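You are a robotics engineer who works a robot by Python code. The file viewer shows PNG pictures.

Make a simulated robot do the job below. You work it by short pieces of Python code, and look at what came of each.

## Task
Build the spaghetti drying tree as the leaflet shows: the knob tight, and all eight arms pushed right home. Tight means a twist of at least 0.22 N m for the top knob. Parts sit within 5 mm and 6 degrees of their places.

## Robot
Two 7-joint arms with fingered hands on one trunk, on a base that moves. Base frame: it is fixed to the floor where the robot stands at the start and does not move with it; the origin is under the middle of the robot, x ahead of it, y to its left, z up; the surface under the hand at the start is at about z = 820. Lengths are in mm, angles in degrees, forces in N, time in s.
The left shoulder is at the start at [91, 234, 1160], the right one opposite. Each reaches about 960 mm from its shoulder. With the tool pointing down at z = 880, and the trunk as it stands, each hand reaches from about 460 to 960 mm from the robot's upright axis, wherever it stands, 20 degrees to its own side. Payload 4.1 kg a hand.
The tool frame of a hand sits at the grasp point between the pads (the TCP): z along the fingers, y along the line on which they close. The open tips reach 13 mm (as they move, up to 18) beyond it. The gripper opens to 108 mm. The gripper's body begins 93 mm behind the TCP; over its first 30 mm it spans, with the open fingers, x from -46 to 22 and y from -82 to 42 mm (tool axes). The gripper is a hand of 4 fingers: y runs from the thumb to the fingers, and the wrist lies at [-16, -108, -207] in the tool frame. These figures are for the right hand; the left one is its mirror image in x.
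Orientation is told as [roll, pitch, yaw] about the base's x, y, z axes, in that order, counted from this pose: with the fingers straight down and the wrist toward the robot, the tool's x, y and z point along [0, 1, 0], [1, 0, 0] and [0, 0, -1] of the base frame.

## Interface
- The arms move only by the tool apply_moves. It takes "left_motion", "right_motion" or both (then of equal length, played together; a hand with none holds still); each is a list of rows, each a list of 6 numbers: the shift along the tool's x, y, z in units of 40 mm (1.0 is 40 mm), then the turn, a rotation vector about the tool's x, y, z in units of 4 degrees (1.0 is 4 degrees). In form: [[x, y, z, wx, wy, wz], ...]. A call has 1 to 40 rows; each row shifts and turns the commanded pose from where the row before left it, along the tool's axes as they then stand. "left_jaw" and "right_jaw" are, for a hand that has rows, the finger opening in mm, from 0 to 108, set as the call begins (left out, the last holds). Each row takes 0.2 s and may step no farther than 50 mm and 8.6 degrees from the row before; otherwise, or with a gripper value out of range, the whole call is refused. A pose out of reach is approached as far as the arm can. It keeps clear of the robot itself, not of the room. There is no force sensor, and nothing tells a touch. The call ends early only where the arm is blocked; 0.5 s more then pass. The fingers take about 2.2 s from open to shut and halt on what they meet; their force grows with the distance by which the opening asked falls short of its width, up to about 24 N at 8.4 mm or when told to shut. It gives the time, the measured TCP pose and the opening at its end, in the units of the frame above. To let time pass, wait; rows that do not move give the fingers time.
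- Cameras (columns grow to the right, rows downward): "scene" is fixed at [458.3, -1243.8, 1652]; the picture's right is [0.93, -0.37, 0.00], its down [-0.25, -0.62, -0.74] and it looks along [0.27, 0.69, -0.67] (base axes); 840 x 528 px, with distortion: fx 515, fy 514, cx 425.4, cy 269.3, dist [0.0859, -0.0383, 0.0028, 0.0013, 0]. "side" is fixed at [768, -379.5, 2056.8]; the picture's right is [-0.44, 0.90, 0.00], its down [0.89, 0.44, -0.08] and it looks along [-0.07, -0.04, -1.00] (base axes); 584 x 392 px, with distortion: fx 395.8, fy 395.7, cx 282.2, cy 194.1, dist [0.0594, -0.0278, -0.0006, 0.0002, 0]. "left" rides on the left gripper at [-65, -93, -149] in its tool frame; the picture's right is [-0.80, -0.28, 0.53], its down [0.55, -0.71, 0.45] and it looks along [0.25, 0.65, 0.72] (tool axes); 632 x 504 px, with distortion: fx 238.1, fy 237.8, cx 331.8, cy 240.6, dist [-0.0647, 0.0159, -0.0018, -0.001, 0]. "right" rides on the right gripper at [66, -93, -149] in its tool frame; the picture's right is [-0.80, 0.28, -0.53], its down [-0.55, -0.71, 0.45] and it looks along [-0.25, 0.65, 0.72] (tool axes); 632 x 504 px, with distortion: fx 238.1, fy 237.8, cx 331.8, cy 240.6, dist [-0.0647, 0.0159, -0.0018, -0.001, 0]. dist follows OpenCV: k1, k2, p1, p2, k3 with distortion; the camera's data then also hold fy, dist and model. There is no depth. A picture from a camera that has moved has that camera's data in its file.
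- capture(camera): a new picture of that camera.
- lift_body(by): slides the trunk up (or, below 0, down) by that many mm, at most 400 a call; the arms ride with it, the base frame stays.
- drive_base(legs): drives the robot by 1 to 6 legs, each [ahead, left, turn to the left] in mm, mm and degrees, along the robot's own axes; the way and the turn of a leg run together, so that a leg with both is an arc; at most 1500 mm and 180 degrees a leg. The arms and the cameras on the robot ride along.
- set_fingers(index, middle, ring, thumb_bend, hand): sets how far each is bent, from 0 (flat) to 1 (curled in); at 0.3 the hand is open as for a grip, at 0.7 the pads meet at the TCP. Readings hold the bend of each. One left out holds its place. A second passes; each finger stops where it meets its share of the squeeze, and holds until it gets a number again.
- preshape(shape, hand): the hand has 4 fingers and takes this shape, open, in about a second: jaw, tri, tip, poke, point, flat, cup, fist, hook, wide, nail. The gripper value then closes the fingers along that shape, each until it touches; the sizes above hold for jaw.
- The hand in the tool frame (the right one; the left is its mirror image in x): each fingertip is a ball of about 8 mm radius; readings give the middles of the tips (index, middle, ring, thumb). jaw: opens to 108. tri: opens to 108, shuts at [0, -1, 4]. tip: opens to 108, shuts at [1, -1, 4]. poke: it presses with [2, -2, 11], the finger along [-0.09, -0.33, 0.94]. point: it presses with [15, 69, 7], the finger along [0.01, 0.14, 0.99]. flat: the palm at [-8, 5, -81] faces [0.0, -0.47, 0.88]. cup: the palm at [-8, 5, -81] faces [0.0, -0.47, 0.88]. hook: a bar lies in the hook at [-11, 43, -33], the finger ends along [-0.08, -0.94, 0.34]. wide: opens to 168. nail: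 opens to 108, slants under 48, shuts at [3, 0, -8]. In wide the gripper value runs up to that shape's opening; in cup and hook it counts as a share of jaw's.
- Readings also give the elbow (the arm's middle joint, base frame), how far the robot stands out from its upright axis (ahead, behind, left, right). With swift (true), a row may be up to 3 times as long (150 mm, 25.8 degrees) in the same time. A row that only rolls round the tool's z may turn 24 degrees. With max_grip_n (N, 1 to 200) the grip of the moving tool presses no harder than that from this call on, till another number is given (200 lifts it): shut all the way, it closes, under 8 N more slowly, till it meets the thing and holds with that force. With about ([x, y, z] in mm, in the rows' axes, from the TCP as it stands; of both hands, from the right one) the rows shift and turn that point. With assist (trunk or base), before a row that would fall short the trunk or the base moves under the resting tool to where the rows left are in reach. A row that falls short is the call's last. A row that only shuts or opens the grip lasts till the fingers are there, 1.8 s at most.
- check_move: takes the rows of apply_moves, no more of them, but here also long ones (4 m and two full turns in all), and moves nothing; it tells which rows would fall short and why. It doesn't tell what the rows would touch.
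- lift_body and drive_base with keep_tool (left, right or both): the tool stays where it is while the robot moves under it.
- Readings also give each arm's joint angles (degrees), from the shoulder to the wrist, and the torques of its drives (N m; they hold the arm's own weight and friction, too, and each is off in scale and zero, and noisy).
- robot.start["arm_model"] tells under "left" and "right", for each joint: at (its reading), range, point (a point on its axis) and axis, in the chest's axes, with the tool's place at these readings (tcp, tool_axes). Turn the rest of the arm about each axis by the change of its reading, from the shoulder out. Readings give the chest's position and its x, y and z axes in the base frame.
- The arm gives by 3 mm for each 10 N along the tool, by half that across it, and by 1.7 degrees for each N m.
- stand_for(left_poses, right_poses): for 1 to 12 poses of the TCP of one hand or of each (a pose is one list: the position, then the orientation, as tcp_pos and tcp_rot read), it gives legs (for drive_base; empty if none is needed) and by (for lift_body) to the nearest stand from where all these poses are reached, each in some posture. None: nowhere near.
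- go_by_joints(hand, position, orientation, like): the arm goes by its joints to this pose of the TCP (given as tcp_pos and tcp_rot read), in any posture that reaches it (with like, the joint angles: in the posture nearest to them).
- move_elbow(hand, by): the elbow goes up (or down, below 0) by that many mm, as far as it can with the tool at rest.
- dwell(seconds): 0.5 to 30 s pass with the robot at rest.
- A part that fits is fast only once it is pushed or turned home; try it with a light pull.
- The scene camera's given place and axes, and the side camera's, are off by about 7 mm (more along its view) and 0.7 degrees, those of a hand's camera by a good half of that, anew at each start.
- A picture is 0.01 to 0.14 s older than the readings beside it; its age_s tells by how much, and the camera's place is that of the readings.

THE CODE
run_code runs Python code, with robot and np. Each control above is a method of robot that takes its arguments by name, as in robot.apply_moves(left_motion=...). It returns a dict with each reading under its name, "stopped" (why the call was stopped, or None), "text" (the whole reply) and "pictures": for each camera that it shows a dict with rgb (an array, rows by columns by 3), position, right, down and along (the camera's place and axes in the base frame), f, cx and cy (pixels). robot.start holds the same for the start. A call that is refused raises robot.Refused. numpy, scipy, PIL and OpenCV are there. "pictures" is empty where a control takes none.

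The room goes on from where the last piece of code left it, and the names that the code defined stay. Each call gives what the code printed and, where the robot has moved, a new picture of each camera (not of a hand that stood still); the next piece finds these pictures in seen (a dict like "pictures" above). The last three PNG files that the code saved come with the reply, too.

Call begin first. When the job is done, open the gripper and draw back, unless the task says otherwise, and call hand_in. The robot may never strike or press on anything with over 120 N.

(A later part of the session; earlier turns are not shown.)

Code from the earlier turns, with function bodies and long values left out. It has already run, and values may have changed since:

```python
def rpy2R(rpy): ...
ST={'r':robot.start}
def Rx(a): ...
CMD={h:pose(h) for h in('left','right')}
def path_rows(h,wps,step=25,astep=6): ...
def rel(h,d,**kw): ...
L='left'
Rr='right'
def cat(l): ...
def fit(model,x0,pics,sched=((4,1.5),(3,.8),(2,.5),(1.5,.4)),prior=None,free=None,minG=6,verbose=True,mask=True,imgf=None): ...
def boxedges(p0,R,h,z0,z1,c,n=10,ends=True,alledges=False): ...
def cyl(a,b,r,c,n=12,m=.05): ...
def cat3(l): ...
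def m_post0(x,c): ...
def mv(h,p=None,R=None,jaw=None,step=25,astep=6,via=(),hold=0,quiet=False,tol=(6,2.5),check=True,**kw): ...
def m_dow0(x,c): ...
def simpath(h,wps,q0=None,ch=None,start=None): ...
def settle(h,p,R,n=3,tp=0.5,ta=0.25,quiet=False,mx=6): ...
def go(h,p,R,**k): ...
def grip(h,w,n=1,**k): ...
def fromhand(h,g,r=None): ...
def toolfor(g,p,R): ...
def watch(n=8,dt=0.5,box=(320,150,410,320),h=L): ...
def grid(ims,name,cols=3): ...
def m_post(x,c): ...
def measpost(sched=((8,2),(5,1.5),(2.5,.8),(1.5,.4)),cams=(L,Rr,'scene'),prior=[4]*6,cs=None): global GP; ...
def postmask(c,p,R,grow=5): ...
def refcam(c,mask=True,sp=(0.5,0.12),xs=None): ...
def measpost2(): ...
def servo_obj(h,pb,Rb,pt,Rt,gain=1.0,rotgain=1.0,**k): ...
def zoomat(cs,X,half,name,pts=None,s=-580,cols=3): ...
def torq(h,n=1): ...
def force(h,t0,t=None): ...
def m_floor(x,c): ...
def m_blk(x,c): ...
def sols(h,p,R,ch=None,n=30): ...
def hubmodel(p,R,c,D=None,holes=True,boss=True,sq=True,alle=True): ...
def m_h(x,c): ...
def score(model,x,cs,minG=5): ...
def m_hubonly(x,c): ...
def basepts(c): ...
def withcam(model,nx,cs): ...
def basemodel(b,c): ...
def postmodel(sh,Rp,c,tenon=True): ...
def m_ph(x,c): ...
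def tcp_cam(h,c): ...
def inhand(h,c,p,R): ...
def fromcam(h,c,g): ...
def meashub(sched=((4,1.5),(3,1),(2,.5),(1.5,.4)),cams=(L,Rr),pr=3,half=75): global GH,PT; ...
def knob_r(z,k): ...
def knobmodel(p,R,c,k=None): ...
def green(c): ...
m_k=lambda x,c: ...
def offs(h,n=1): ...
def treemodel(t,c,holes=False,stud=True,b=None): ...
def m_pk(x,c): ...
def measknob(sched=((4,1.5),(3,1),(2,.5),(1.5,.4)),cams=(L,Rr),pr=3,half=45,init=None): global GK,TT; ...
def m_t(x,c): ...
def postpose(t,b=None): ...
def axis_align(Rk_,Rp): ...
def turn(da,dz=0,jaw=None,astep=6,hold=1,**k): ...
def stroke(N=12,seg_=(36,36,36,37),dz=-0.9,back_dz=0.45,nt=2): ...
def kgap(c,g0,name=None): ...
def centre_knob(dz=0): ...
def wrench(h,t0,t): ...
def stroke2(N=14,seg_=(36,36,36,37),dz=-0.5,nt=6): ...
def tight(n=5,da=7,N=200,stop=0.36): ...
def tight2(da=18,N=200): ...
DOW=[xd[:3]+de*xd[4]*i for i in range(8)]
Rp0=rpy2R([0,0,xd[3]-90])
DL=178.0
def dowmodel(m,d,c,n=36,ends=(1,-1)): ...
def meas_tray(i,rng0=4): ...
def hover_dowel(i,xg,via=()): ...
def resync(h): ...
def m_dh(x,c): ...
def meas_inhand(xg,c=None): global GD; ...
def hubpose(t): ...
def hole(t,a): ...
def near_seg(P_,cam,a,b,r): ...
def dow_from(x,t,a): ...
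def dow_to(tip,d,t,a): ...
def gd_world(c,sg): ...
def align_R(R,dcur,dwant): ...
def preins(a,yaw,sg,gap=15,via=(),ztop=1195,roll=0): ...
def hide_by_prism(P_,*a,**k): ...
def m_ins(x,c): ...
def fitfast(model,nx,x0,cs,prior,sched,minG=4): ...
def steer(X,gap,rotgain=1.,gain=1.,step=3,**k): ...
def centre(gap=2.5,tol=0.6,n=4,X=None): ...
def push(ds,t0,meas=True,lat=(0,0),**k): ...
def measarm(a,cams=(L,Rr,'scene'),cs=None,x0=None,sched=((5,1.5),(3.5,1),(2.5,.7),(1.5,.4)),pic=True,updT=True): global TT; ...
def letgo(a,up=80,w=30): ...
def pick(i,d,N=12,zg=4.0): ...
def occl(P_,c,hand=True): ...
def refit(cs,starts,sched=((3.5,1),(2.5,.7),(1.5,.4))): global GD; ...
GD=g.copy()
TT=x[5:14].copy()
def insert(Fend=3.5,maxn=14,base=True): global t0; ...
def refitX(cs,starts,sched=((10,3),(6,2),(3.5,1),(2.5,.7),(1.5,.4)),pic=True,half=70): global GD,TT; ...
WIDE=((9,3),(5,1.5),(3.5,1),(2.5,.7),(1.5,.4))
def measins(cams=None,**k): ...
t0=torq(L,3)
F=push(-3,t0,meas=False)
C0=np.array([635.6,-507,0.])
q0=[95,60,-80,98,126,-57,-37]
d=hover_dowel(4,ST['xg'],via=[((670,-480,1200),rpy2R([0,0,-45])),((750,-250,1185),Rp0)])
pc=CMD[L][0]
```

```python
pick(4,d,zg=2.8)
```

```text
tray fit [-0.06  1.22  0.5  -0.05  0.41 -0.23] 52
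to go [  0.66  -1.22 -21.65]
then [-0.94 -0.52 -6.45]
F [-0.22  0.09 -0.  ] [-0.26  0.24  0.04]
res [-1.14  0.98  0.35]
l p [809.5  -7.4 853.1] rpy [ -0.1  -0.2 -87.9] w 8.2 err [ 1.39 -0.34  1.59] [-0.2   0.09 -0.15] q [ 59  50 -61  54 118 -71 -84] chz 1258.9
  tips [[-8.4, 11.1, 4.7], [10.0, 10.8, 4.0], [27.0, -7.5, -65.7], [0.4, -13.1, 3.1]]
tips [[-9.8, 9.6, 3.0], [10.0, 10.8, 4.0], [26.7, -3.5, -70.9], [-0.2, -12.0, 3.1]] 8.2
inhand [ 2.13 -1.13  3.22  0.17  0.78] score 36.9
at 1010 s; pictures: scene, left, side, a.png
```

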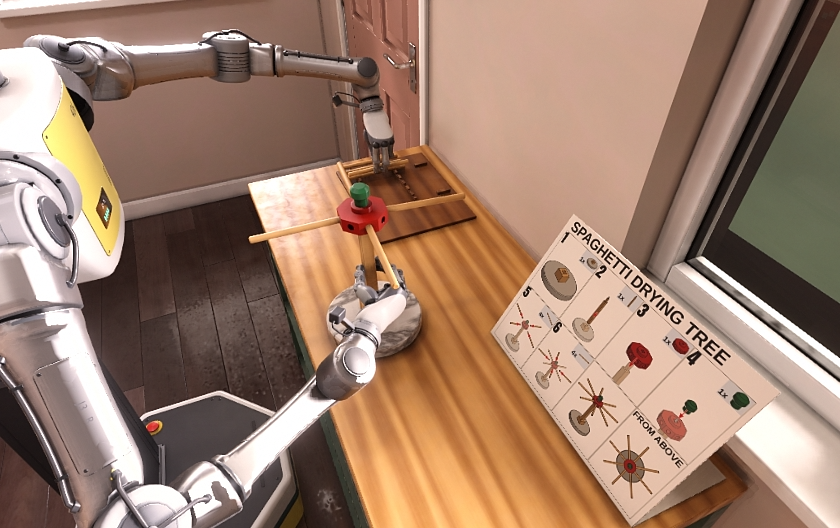

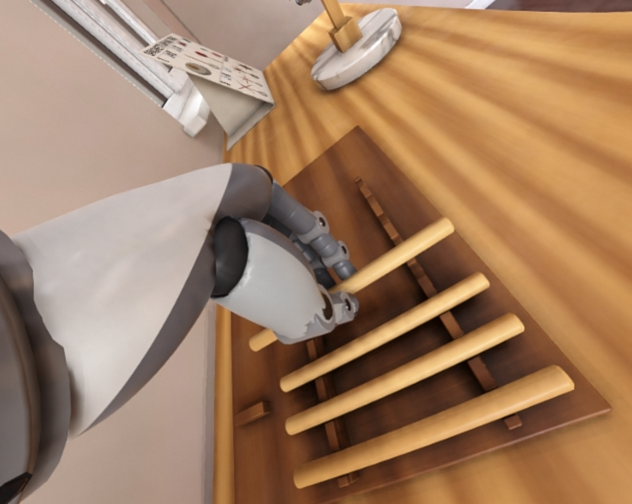

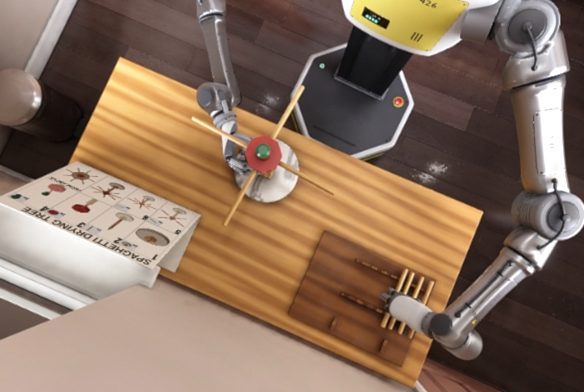

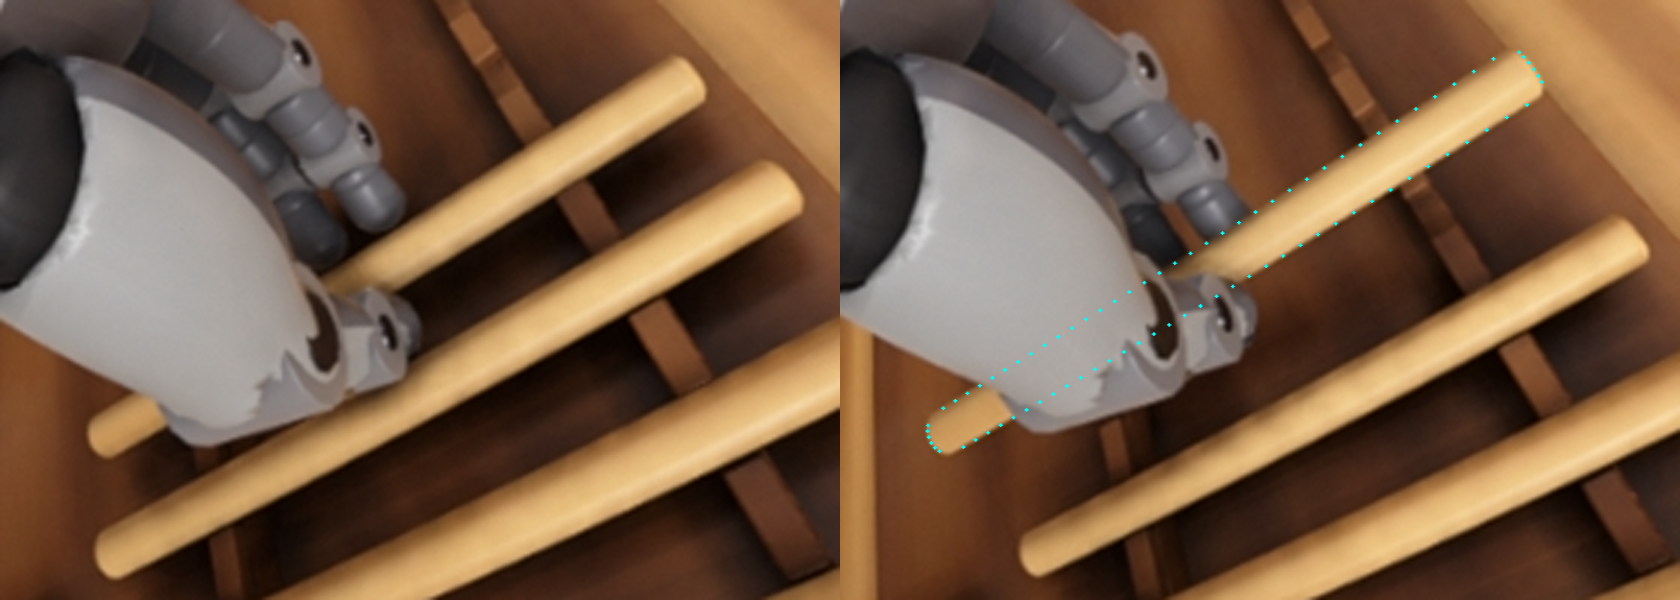

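```python
ST['cams']=(L,Rr);ST['sched']=WIDE
preins(315,45,1,gap=15,ztop=1165,via=[([742,-350,1165],rpy2R([0,0,-20])),([745,-520,1165],rpy2R([0,0,15]))])
X=measins()
```

```text
Traceback (most recent call last):
  File "code116", line 2, in <module>
    preins(315,45,1,gap=15,ztop=1165,via=[([742,-350,1165],rpy2R([0,0,-20])),([745,-520,1165],rpy2R([0,0,15]))])
    ~~~~~~^^^^^^^^^^^^^^^^^^^^^^^^^^^^^^^^^^^^^^^^^^^^^^^^^^^^^^^^^^^^^^^^^^^^^^^^^^^^^^^^^^^^^^^^^^^^^^^^^^^^^^
  File "code78", line 63, in preins
    mv(L,[p[0],p[1],ztop],R,via=[([pc[0]-20,pc[1]-30,1020],CMD[L][1]),([740,-250,ztop],CMD[L][1])]+list(via),step=30,hold=1,quiet=True,tol=(8,3))
    ~~^^^^^^^^^^^^^^^^^^^^^^^^^^^^^^^^^^^^^^^^^^^^^^^^^^^^^^^^^^^^^^^^^^^^^^^^^^^^^^^^^^^^^^^^^^^^^^^^^^^^^^^^^^^^^^^^^^^^^^^^^^^^^^^^^^^^^^^^^^^
  File "code18", line 11, in mv
    raise RuntimeError('check: '+t)
RuntimeError: check: left hand would fall short: row 37 (row 37: the arm would meet the robot's body; short by 7.0 mm and 2.0 degrees; the last pose is in reach with the trunk moved by 50.0 mm; with assist the robot looks for a place from which the rows are in reach)
left fingertips at the last pose, as now bent (base frame): [[751.0, -612.0, 1162.0], [737.0, -597.0, 1162.0], [714.0, -595.0, 1237.0], [728.0, -620.0, 1163.0]]
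at 1010 s; pictures: scene, side
```

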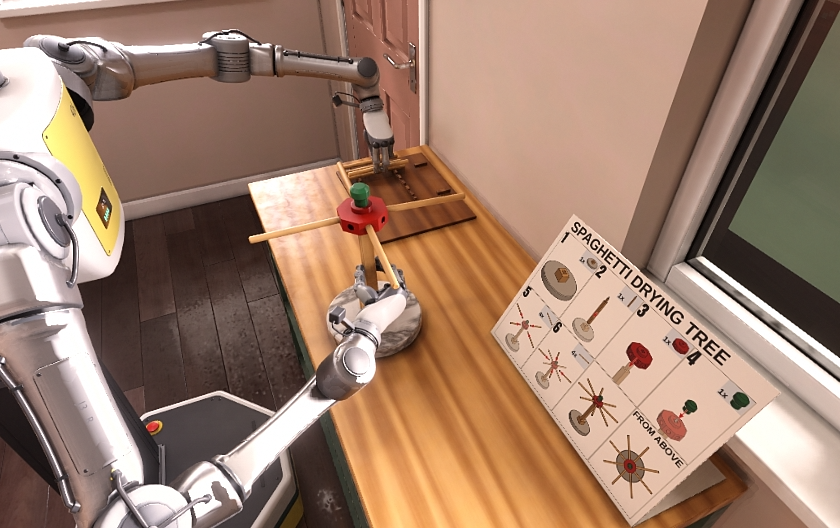

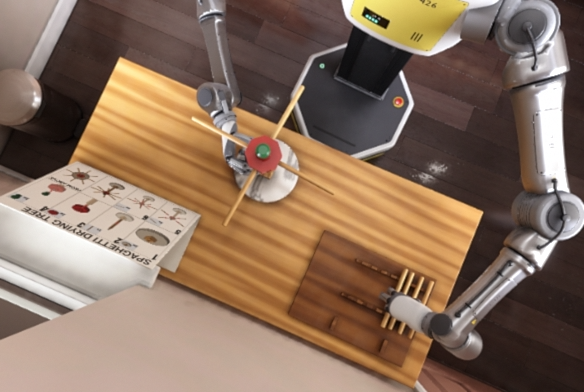

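```python
def plan(a,yaw,sg,gap=15,roll=0):
    h,u,z=hole(TT,a);R=rpy2R([0,0,yaw])@Rx(roll)
    dl=np.array([1,np.tan(np.radians(GD[3])),np.tan(np.radians(GD[4]))]);dl/=np.linalg.norm(dl)
    R=align_R(R,-sg*R@dl,u);p=h+u*gap-R@(GD[:3]+sg*dl*DL/2);return p,R,u
pc=CMD[L][0]
def chk2(wps):
    rows,_=path_rows(L,wps,49,8.4)
    if len(rows)>40: rows,_=path_rows(L,wps,90,15)
    t=robot.check_move(left_motion=rows)['text'];print(len(rows),t.split('\n')[0][:230])
for roll in (0,-10,-20,10,20):
    p,R,u=plan(315,45,1,roll=roll);print(roll,'wrist',(p+R@np.array([16,-108,-207])).round())
    chk2([([pc[0]-20,pc[1]-30,1020],Rp0),([740,-250,1160],Rp0),([742,-350,1160],rpy2R([0,0,-20])),([745,-520,1160],rpy2R([0,0,15])@Rx(roll/2)),([p[0],p[1],1150],R),(p+u*6,R),(p-u*45,R),(p-u*40+[0,0,60],R)])
```

```text
0 wrist [ 647. -675. 1316.]
32 left hand would fall short: row 28 (row 28: the arm would meet the robot's body; short by 22.0 mm and 0.0 degrees; another posture of the arm reaches the last pose; with assist the robot looks for a place from which the rows are i
-10 wrist [ 622. -700. 1294.]
32 left hand would fall short: row 27 (row 27: the arm would meet the robot's body; short by 12.0 mm and 4.0 degrees; another posture of the arm reaches the last pose; with assist the robot looks for a place from which the rows are i
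-20 wrist [ 600. -721. 1267.]
32 left hand would fall short: row 27 (row 27: the arm would meet the robot's body; short by 24.0 mm and 8.0 degrees; the last pose is in reach with the trunk moved by 100.0 mm; with assist the robot looks for a place from which the 
10 wrist [ 674. -649. 1332.]
32 every row is in reach
20 wrist [ 703. -621. 1340.]
32 every row is in reach
at 1010 s; pictures: scene, side
```

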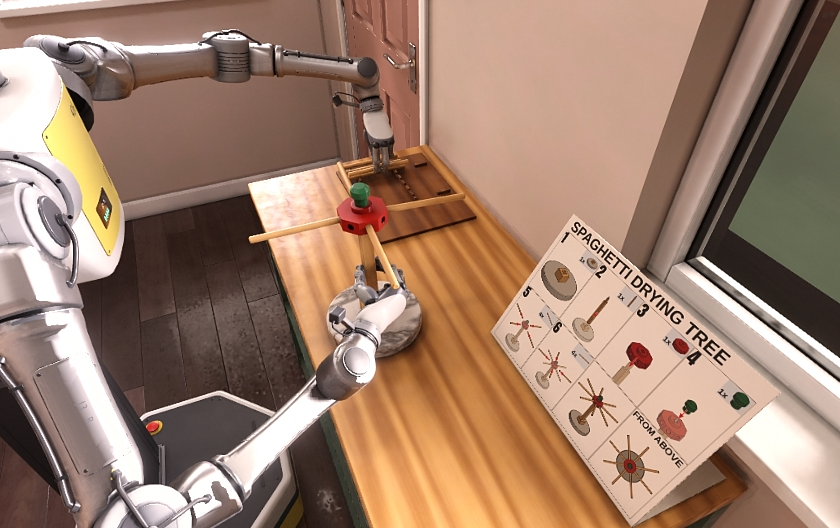

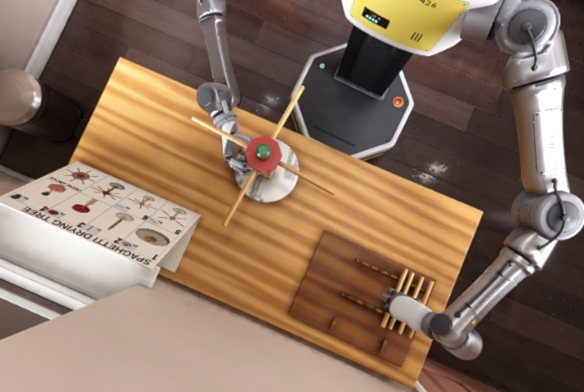

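```python
preins(315,45,1,gap=15,ztop=1158,roll=18,via=[([742,-350,1160],rpy2R([0,0,-20])),([745,-520,1160],rpy2R([0,0,15])@Rx(9))])
X=measins()
```

```text
l p [ 736.4 -611.6 1107.5] rpy [ 0.  17.9 44. ] w 8.9 err [-0.63 -0.11 -1.24] [0.19 0.07 0.29] q [109  -5 -84  50  92 -93 120] chz 1265.6
dowel [14.95 -0.57 -0.43  0.07 -0.28] sd 0.36 | tree [-0.76 -0.72 -1.03] | inhand [ 3.68 -1.24  4.07  0.11  0.84] [100, 147]
at 1023 s; pictures: scene, left, side, a.png
```

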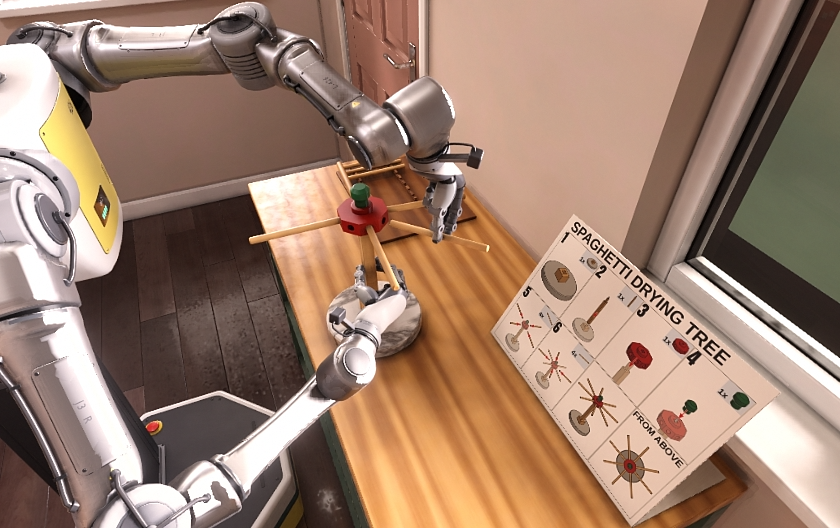

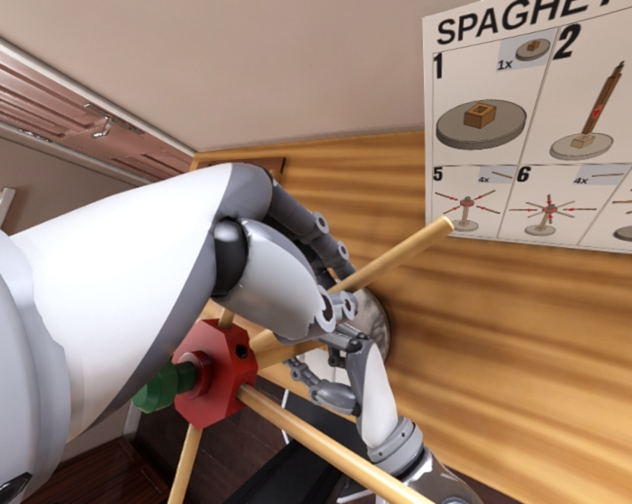

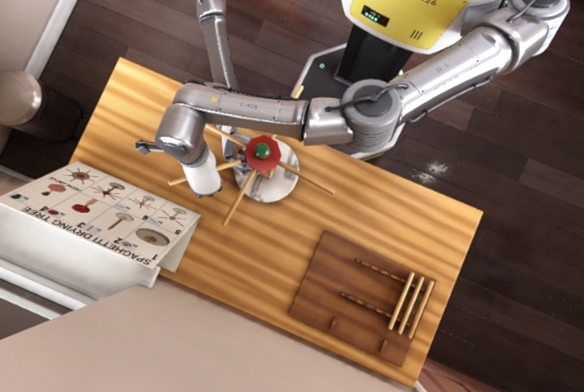

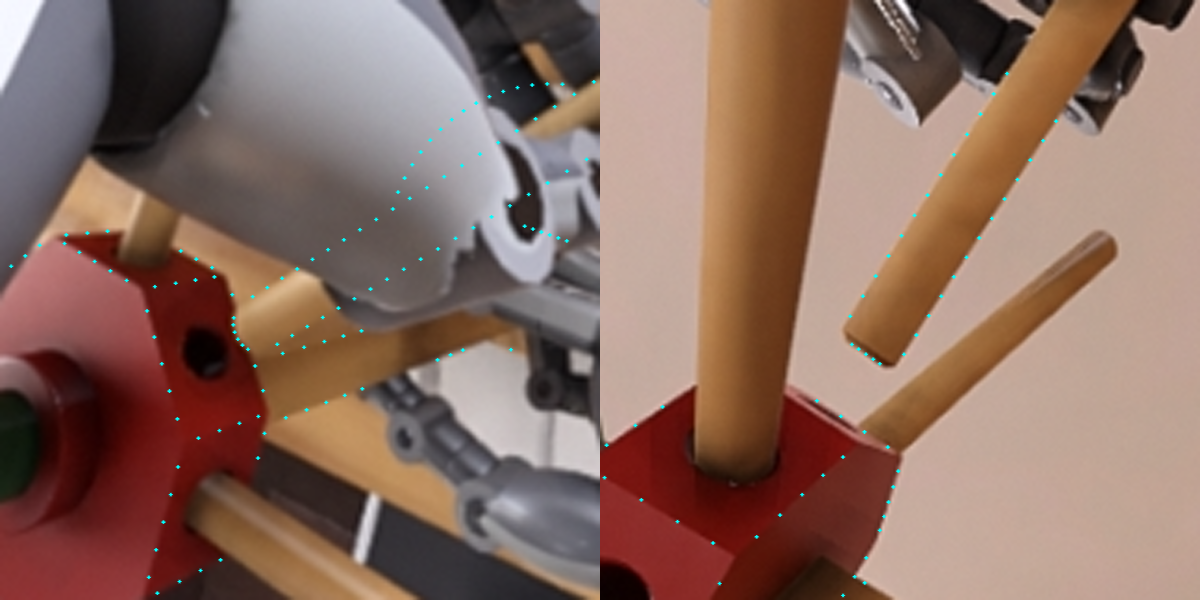

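```python
print(ST['r']['left_elbow'])
ST['cams']=(L,Rr,'scene');ST['sched']=None
steer(X,7,rotgain=0); X=measins(); X=centre(tol=0.75,n=3)
if np.hypot(X[1],X[2])<1.2:
    t0=torq(L,3);F=push(5,t0,lat=(-X[1]*.5,-X[2]*.5))
    if F[0]<2: print(insert(base=False))
```

```text
[516.9, -327.1, 1349.3]
dowel [ 5.82  1.37 -2.48 -0.28  1.2 ] sd 0.33 | tree [-0.54 -0.68 -0.95] | inhand [ 3.67 -0.72  4.21  0.87  2.02] [105, 147, 143]
dowel [ 3.05  1.73 -0.32 -1.31  1.19] sd 0.26 | tree [-0.59 -0.64 -0.93] | inhand [ 3.41 -1.13  4.56  1.88  1.69] [103, 146, 137]
dowel [ 2.97 -1.36 -0.76 -0.62  2.02] sd 0.27 | tree [-0.57 -0.65 -0.9 ] | inhand [ 3.6  -0.93  4.31  1.49  2.71] [100, 147, 136]
dowel [ 2.49  0.23  2.98 -0.65  0.41] sd 0.27 | tree [-0.58 -0.67 -0.88] | inhand [ 3.61 -0.7   3.98  1.02  1.16] [103, 147, 140]
at 1030 s; pictures: scene, left, side, a.png
```

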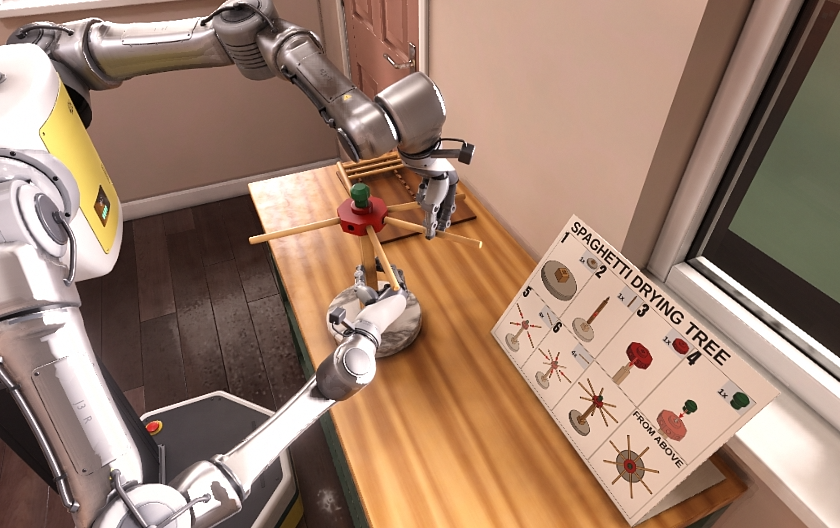

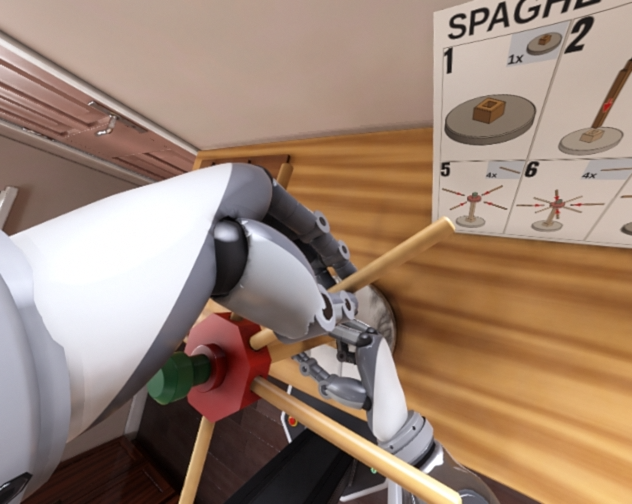

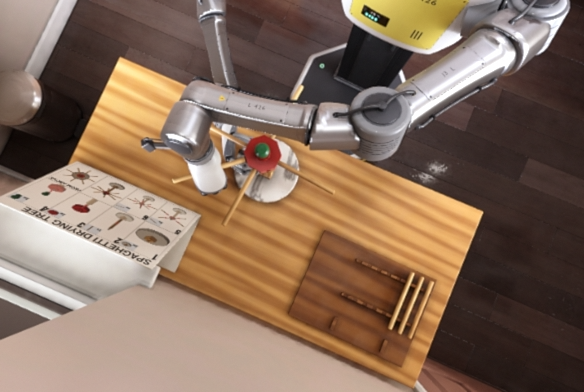

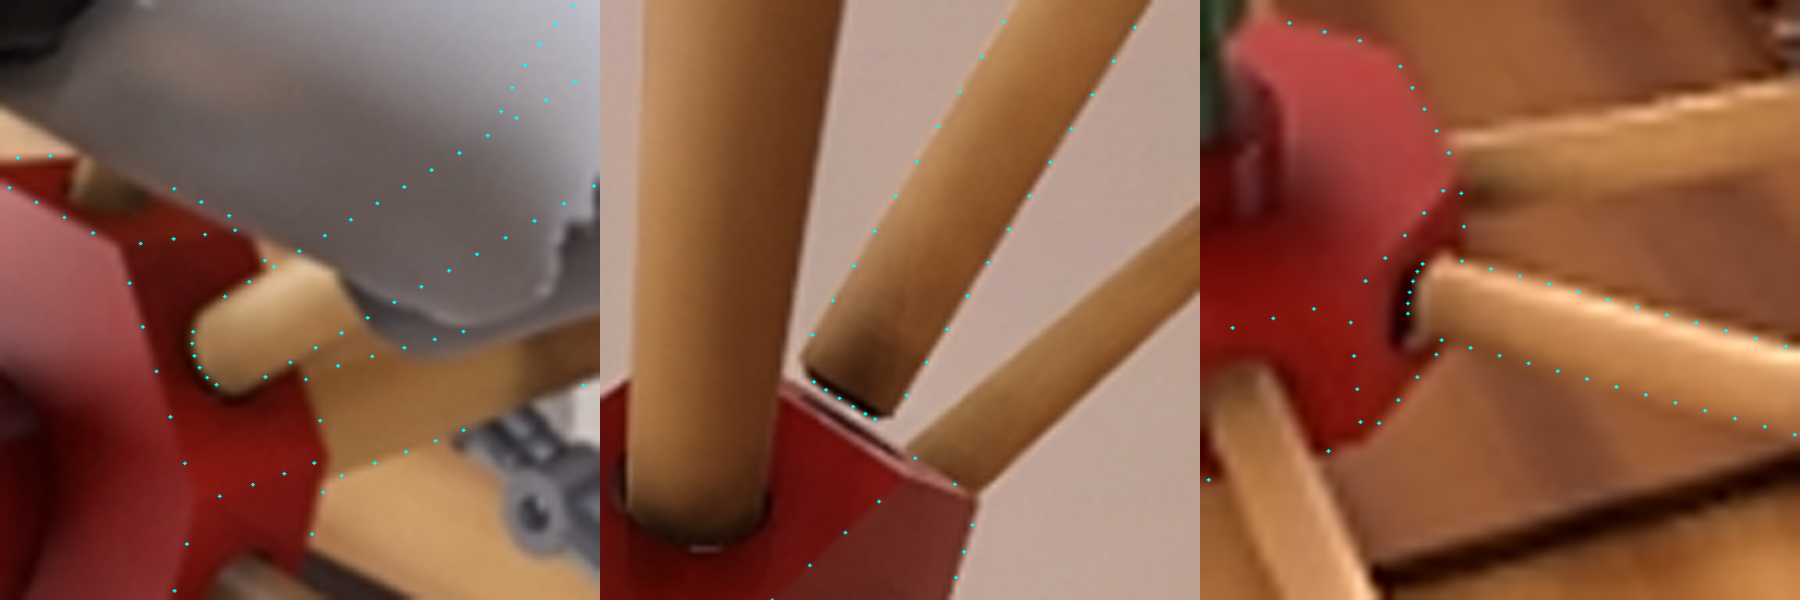

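```python
for k in range(5):
    steer(X,2.2,rotgain=0,gain=0.75);X=measins(half=35);print('   ',ST['r']['left_grip_width'],ST['r']['left_fingertips'])
    if np.hypot(X[1],X[2])<1.0: break
if np.hypot(X[1],X[2])<1.2:
    t0=torq(L,3);F=push(5,t0,lat=(-X[1]*.5,-X[2]*.5))
    if F[0]<2: print(insert(base=False))
```

```text
dowel [ 1.5  -0.38  0.09 -0.3   0.53] sd 0.26 | tree [-0.54 -0.68 -0.87] | inhand [ 3.65 -0.75  4.01  0.75  1.38] [104, 147, 133]
    8.7 [[-10.0, 10.4, 4.0], [10.2, 10.5, 4.6], [26.7, -3.5, -70.9], [0.1, -12.6, 3.4]]
  push 5 F(in,side,up) [ 0.09 -0.31  0.16] w 9.1 dowel [-4.15  0.19  0.28  0.15  0.72] sd 0.30 | tree [-0.55 -0.66 -0.92] | inhand [ 3.88 -1.12  3.88  0.45  1.66] [94, 147, 131]
  push 5 F(in,side,up) [-0.01 -0.32  0.39] w 8.2 dowel [-7.53  0.57 -0.39 -0.32  1.18] sd 0.31 | tree [-0.59 -0.64 -0.86] | inhand [ 3.64 -0.88  4.41  0.98  1.97] [92, 143, 132]
  push 5 F(in,side,up) [ 0.1  -0.49  0.43] w 7.6 dowel [-11.6    0.26  -0.37  -0.61   1.64] sd 0.34 | tree [-0.47 -0.68 -0.79] | inhand [ 3.29 -0.69  4.63  1.3   2.3 ] [86, 143, 131]
  push 5 F(in,side,up) [ 0.13 -0.58  0.71] w 7.3 dowel [-16.21   0.73  -0.34  -0.37   1.39] sd 0.41 | tree [-0.53 -0.63 -0.73] | inhand [ 3.48 -0.85  5.    0.9   2.15] [82, 144, 136]
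  push 5 F(in,side,up) [ 0.32 -0.69  1.1 ] w 8.6 dowel [-20.27   0.63  -0.04  -0.91   1.02] sd 0.48 | tree [-0.51 -0.68 -0.76] | inhand [ 1.89 -0.67  4.53  1.36  1.64] [79, 142, 131]
  push 3 F(in,side,up) [ 1.07 -0.92  1.33] w 7.9 dowel [-22.15   0.79  -0.24  -0.73   1.44] sd 0.47 | tree [-0.67 -0.74 -0.81] | inhand [ 1.78 -0.71  4.43  1.43  2.23] [80, 141, 129]
  push 2 F(in,side,up) [ 2.38 -0.74  1.3 ] w 7.7 dowel [-22.47   0.8   -0.24  -0.25   0.64] sd 0.48 | tree [-1.06 -1.05 -1.01] | inhand [ 1.69 -0.95  4.53  1.12  2.04] [82, 142, 126]
  push 2 F(in,side,up) [ 5.1  -0.43  1.34] w 7.3 dowel [-22.38   0.59  -0.25   0.12   0.3 ] sd 0.47 | tree [-1.15 -1.28 -1.02] | inhand [ 1.38 -0.73  4.72  0.69  1.94] [82, 142, 117]
True
at 1052 s; pictures: scene, left, side, a.png
```

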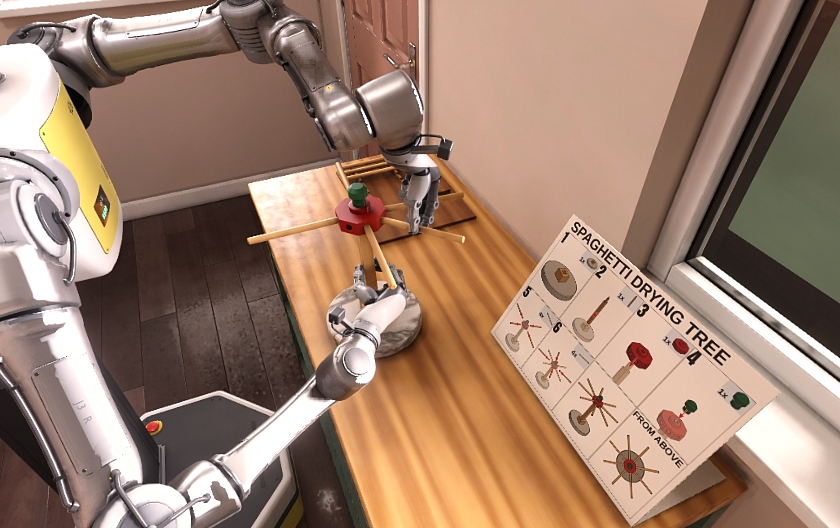

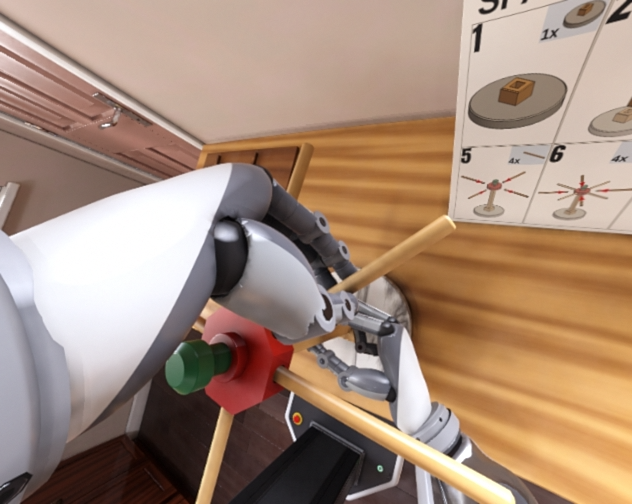

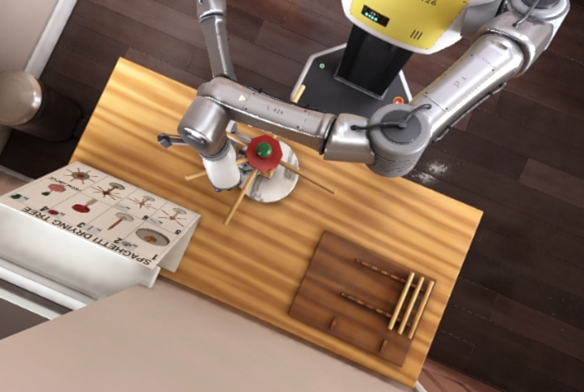

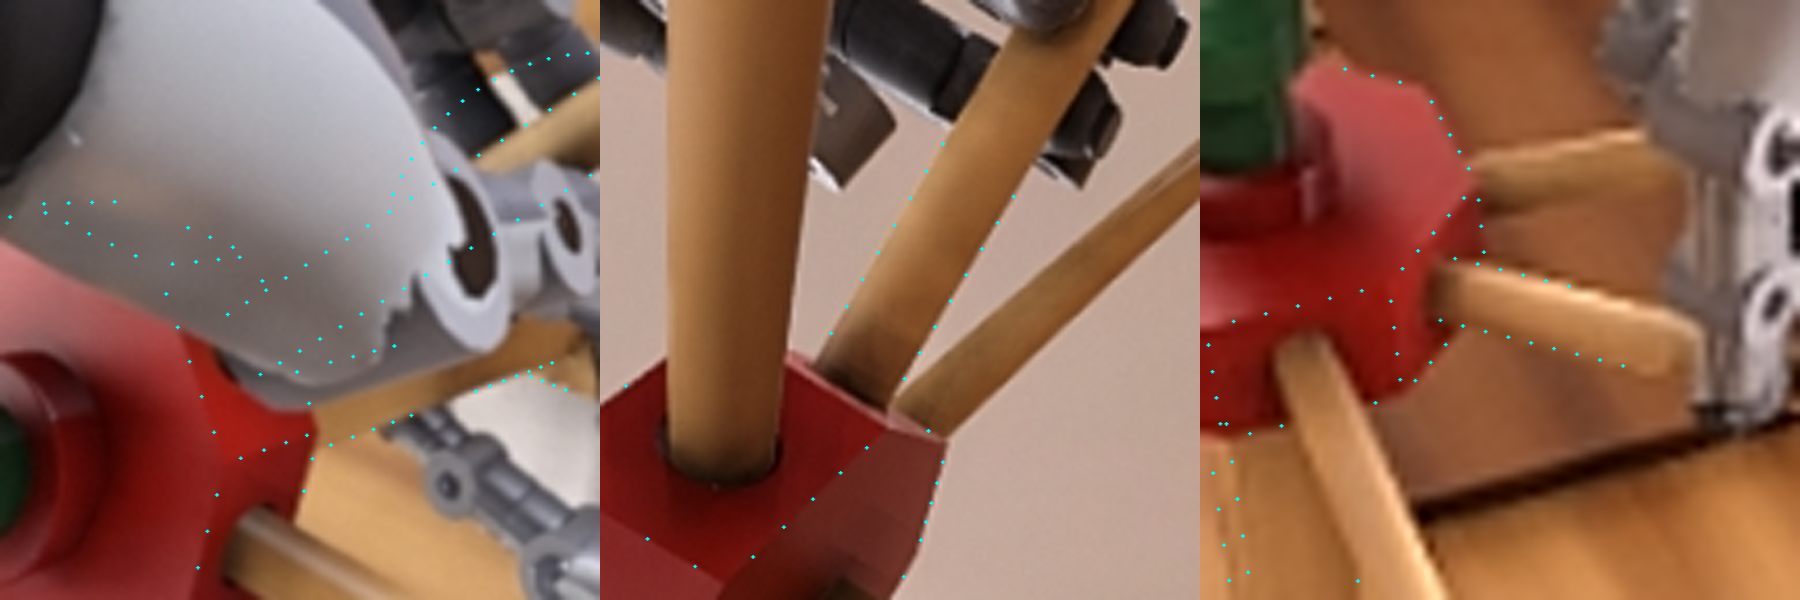

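```python
F=push(-3,t0,meas=False)
grip(L,14,n=3); grip(L,30,n=2); resync(L)
rel(L,-CMD[L][1][:,2]*30,step=6,hold=1,quiet=True); rel(L,[12,0,42],step=10,hold=2)
measarm(315,cams=(L,Rr,'scene'),x0=[-22.5,0,0,0,-1.5])
resync(L);ST['xg']=6
mv(L,[742,-350,1180],rpy2R([0,0,-20]),via=[([740,-520,1180],rpy2R([0,0,15])@Rx(9))],quiet=True,tol=(8,3));resync(L)
d=hover_dowel(5,ST['xg'],via=[((750,-230,1170),Rp0)])
```

```text
push -3 F(in,side,up) [ 2.22 -0.72  1.18] w 7.9 
l p [ 708.3 -580.8 1110.4] rpy [ 0.1 17.9 43.8] w 13.9 err [0.88 1.47 0.94] [0.25 0.13 0.06] q [108   4 -83  70  92 -94 130] chz 1265.6
  tips [[-8.6, 14.9, 4.8], [10.4, 14.7, 3.9], [27.2, -8.3, -60.4], [-0.2, -15.1, 3.2]]
l p [ 708.3 -580.9 1110.3] rpy [ 0.1 17.9 43.8] w 29.9 err [0.88 1.37 0.84] [0.25 0.13 0.06] q [108   4 -83  70  92 -94 130] chz 1265.6
  tips [[-8.6, 23.3, 5.2], [9.5, 23.4, 4.2], [27.2, -8.3, -60.4], [0.9, -23.5, 3.0]]
l p [ 726.5 -574.3 1179.5] rpy [ 0.1 17.9 43.8] w 29.9 err [-0.16  0.01 -1.31] [-0.07  0.03 -0.06] q [112   5 -79  62  94 -99 122] chz 1257.5
arm 315 [-22.04   0.24   0.19  -0.51  -1.78] sd [0.57 0.31 0.2  0.28 0.18] | tree [-0.61 -0.72 -0.93] [94, 165, 151]
l p [808.   20.9 887.5] rpy [  0.   -0.1 -87.5] w 14.8 err [ 4.89 -2.51  3.18] [-0.1  -0.    0.25] q [ 62  54 -63  54 121 -73 -85] chz 1260.5
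l p [808.   20.9 887.5] rpy [  0.   -0.1 -87.5] w 14.8 err [ 4.89 -2.51  3.18] [-0.1  -0.    0.25] q [ 62  54 -63  54 121 -73 -85] chz 1260.5
Traceback (most recent call last):
  File "code121", line 7, in <module>
    d=hover_dowel(5,ST['xg'],via=[((750,-230,1170),Rp0)])
  File "code76", line 24, in hover_dowel
    mv(L,p+[0,0,32],Rp0,jaw=16,via=list(via)+[(p+[0,0,80],Rp0)],hold=2)
    ~~^^^^^^^^^^^^^^^^^^^^^^^^^^^^^^^^^^^^^^^^^^^^^^^^^^^^^^^^^^^^^^^^^
  File "code18", line 22, in mv
    show(h); raise RuntimeError('large error')
             ^^^^^^^^^^^^^^^^^^^^^^^^^^^^^^^^^
RuntimeError: large error
at 1072 s; pictures: scene, left, side, a.png
```

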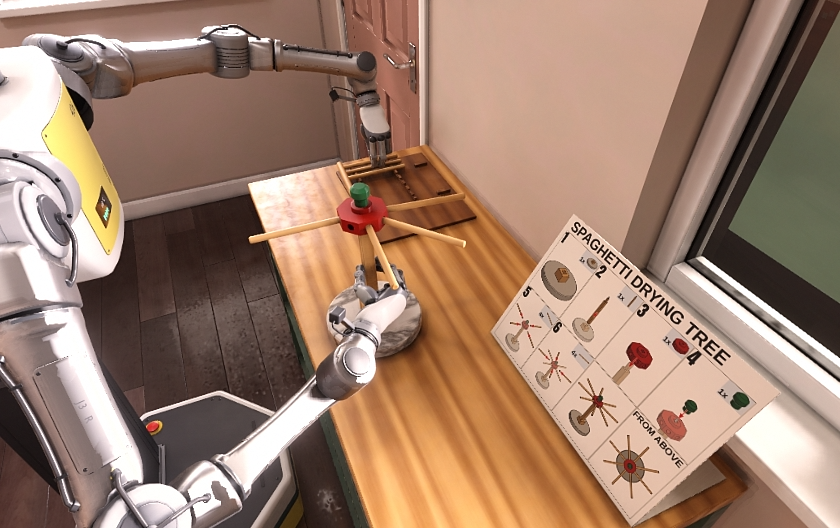

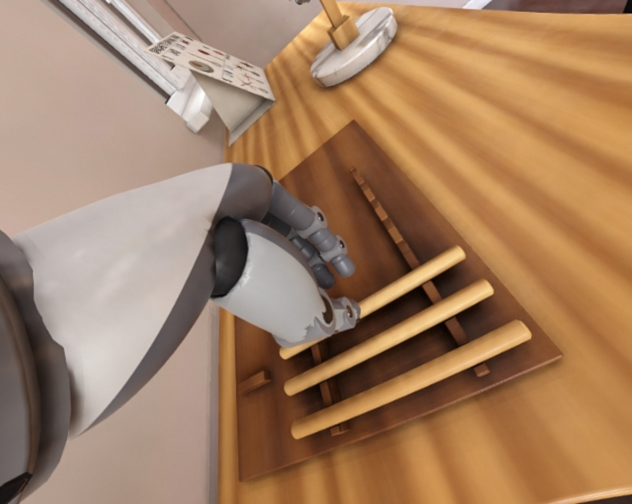

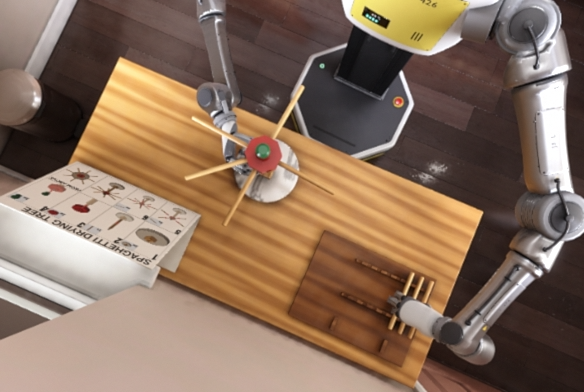

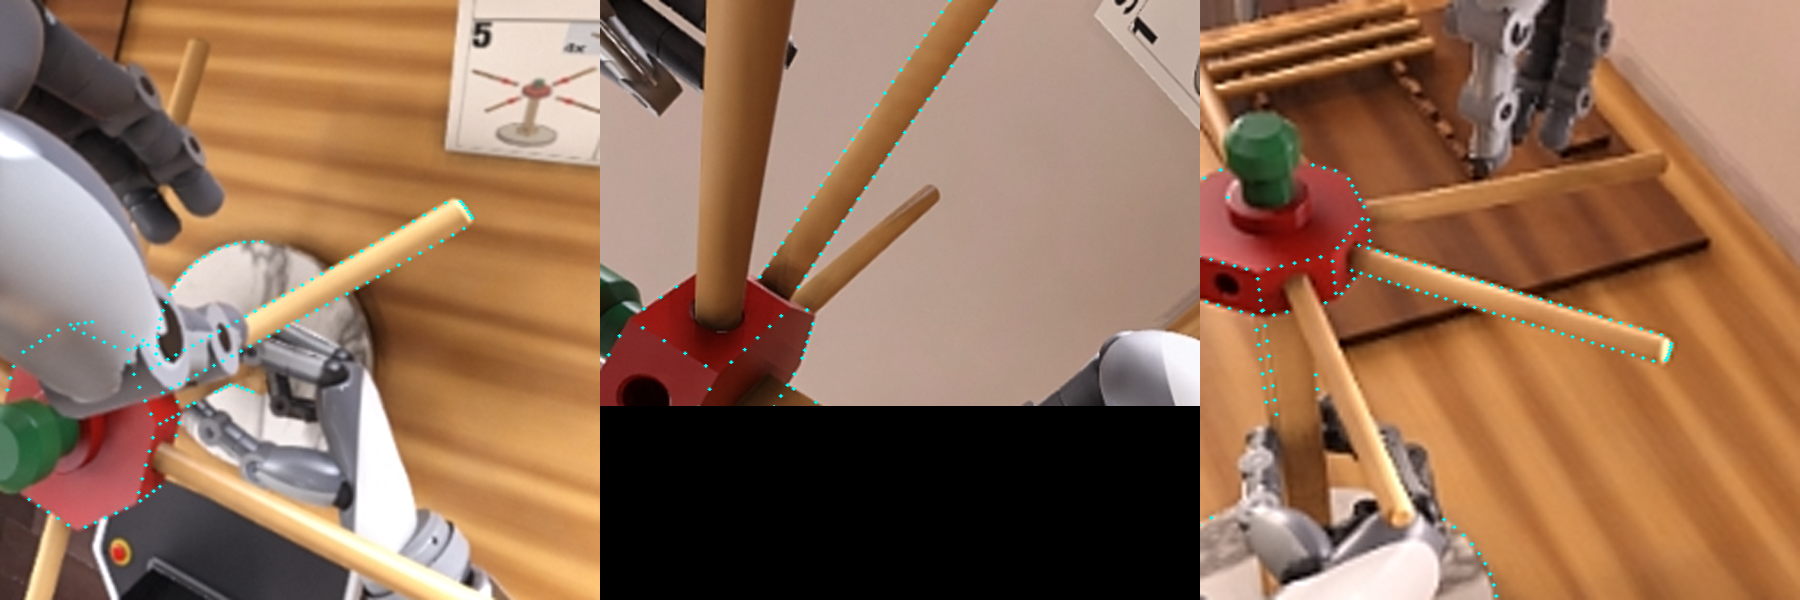

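```python
def hover_dowel(i,xg,via=(),R=None):
    p=DOW[i]-Rp0@np.array([xg,-1.5,3.5])
    mv(L,p+[0,0,80],Rp0,jaw=16,via=list(via),hold=1,quiet=True,tol=(10,3));resync(L)
    mv(L,p+[0,0,33],Rp0,step=12,hold=2)
    m,c=meas_tray(i)
    tgt=m-Rp0@np.array([xg,-1.5,3.5]);d=tgt-tcp_cam(L,c)[0];print('to go',d,'tips',ST['r']['left_fingertips'])
    return d
resync(L);ST['xg']=3
m_,c=meas_tray(5);d=m_-Rp0@np.array([ST['xg'],-1.5,3.5])-tcp_cam(L,c)[0];print(d)
pick(5,d,zg=3.0,N=11)
```

```text
tray fit [ 1.33  2.04 -1.   -0.03  0.21 -0.45] 61
[ -0.35   4.28 -35.24]
tray fit [ 0.91  0.27 -0.56 -0.06  0.13 -0.52] 53
to go [  2.01  -1.89 -20.2 ]
then [ 0.27 -0.77 -6.1 ]
F [-0.39  0.36  0.15] [-0.5   0.23  0.28]
res [0.57 0.83 0.2 ]
l p [806.7  22.2 852. ] rpy [  0.1   0.1 -88.1] w 4.7 err [-2.57 -0.94 -0.87] [ 0.1  -0.1  -0.35] q [ 60  49 -62  48 120 -74 -90] chz 1260.5
  tips [[-10.5, 9.8, 3.9], [8.8, 10.5, 4.4], [27.1, -7.6, -64.2], [0.3, -12.5, 3.8]]
tips [[-10.5, 9.8, 3.9], [8.8, 10.5, 4.4], [27.7, -3.6, -71.0], [0.3, -12.5, 3.8]] 4.6
inhand [ 2.24 -1.11  3.59 -0.8   0.26] score 33.4
at 1084 s; pictures: scene, left, side, a.png
```

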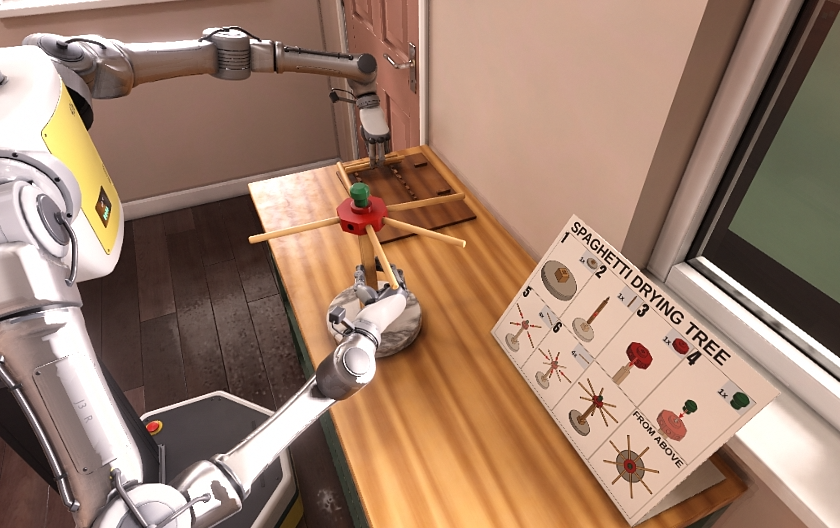

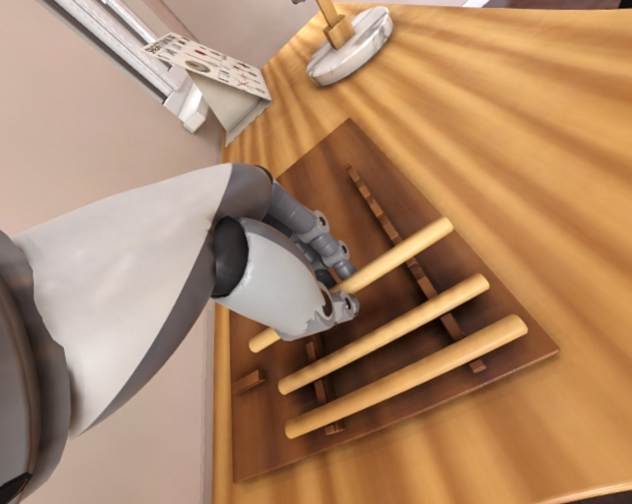

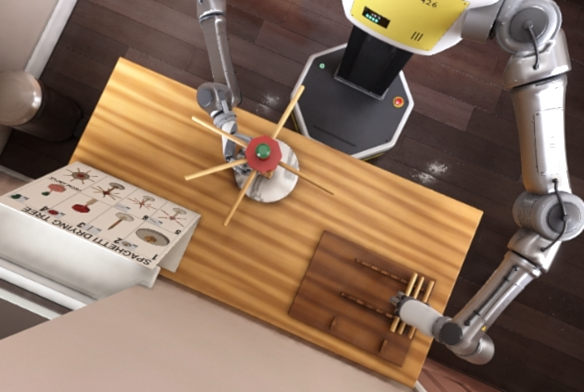

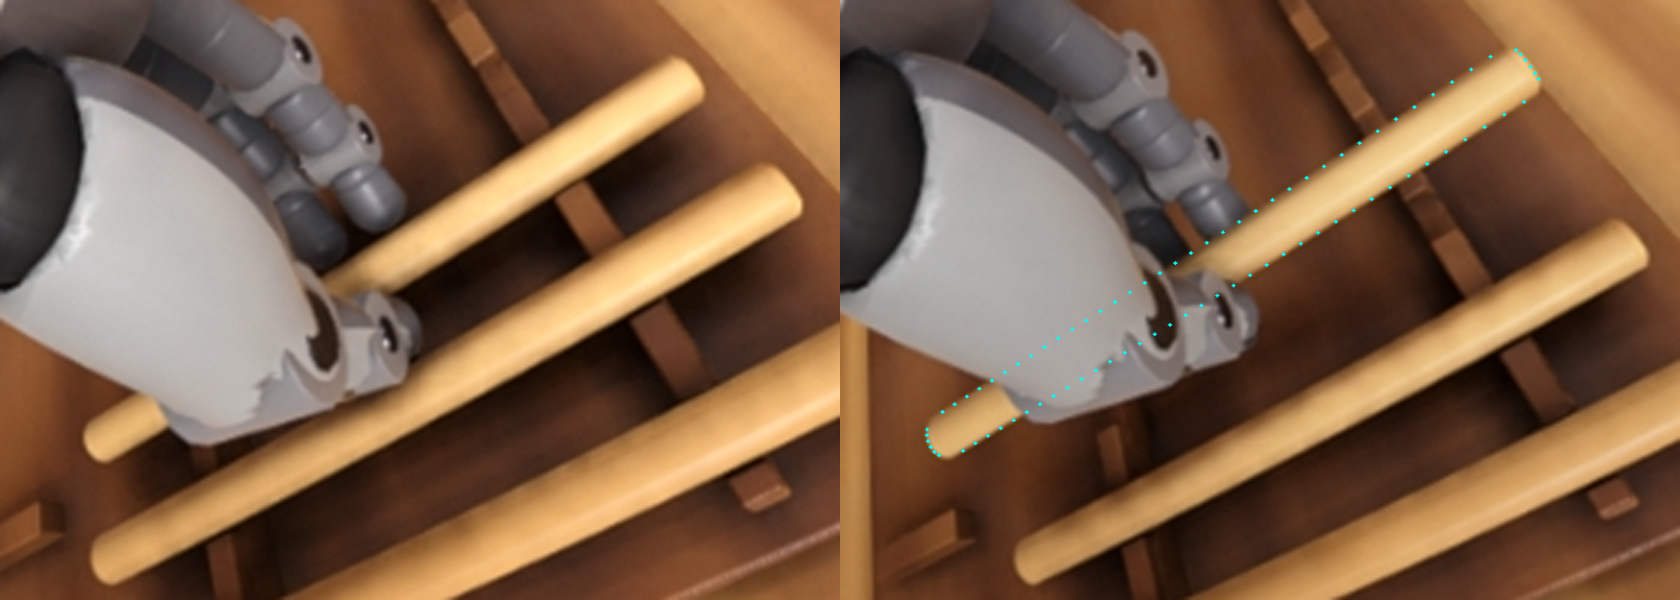

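```python
ST['cams']=(L,Rr);ST['sched']=((14,4),)+WIDE
preins(225,-45,1,gap=15,ztop=1198,via=[([640,-450,1200],rpy2R([0,0,-60]))])
X=measins()
```

```text
l p [ 524.8 -610.2 1107.5] rpy [  0.6   0.  -46.8] w 5.0 err [-1.88 -0.29  1.09] [ 0.04 -0.05 -0.01] q [107  16 -86 119  57 -66  90] chz 1261.4
dowel [15.18  0.05  0.98 -1.02  0.53] sd 0.20 | tree [-0.77 -0.66 -0.72] | inhand [ 4.13 -1.91  2.81 -0.04  1.03] [170, 133]
at 1095 s; pictures: scene, left, side, a.png
```

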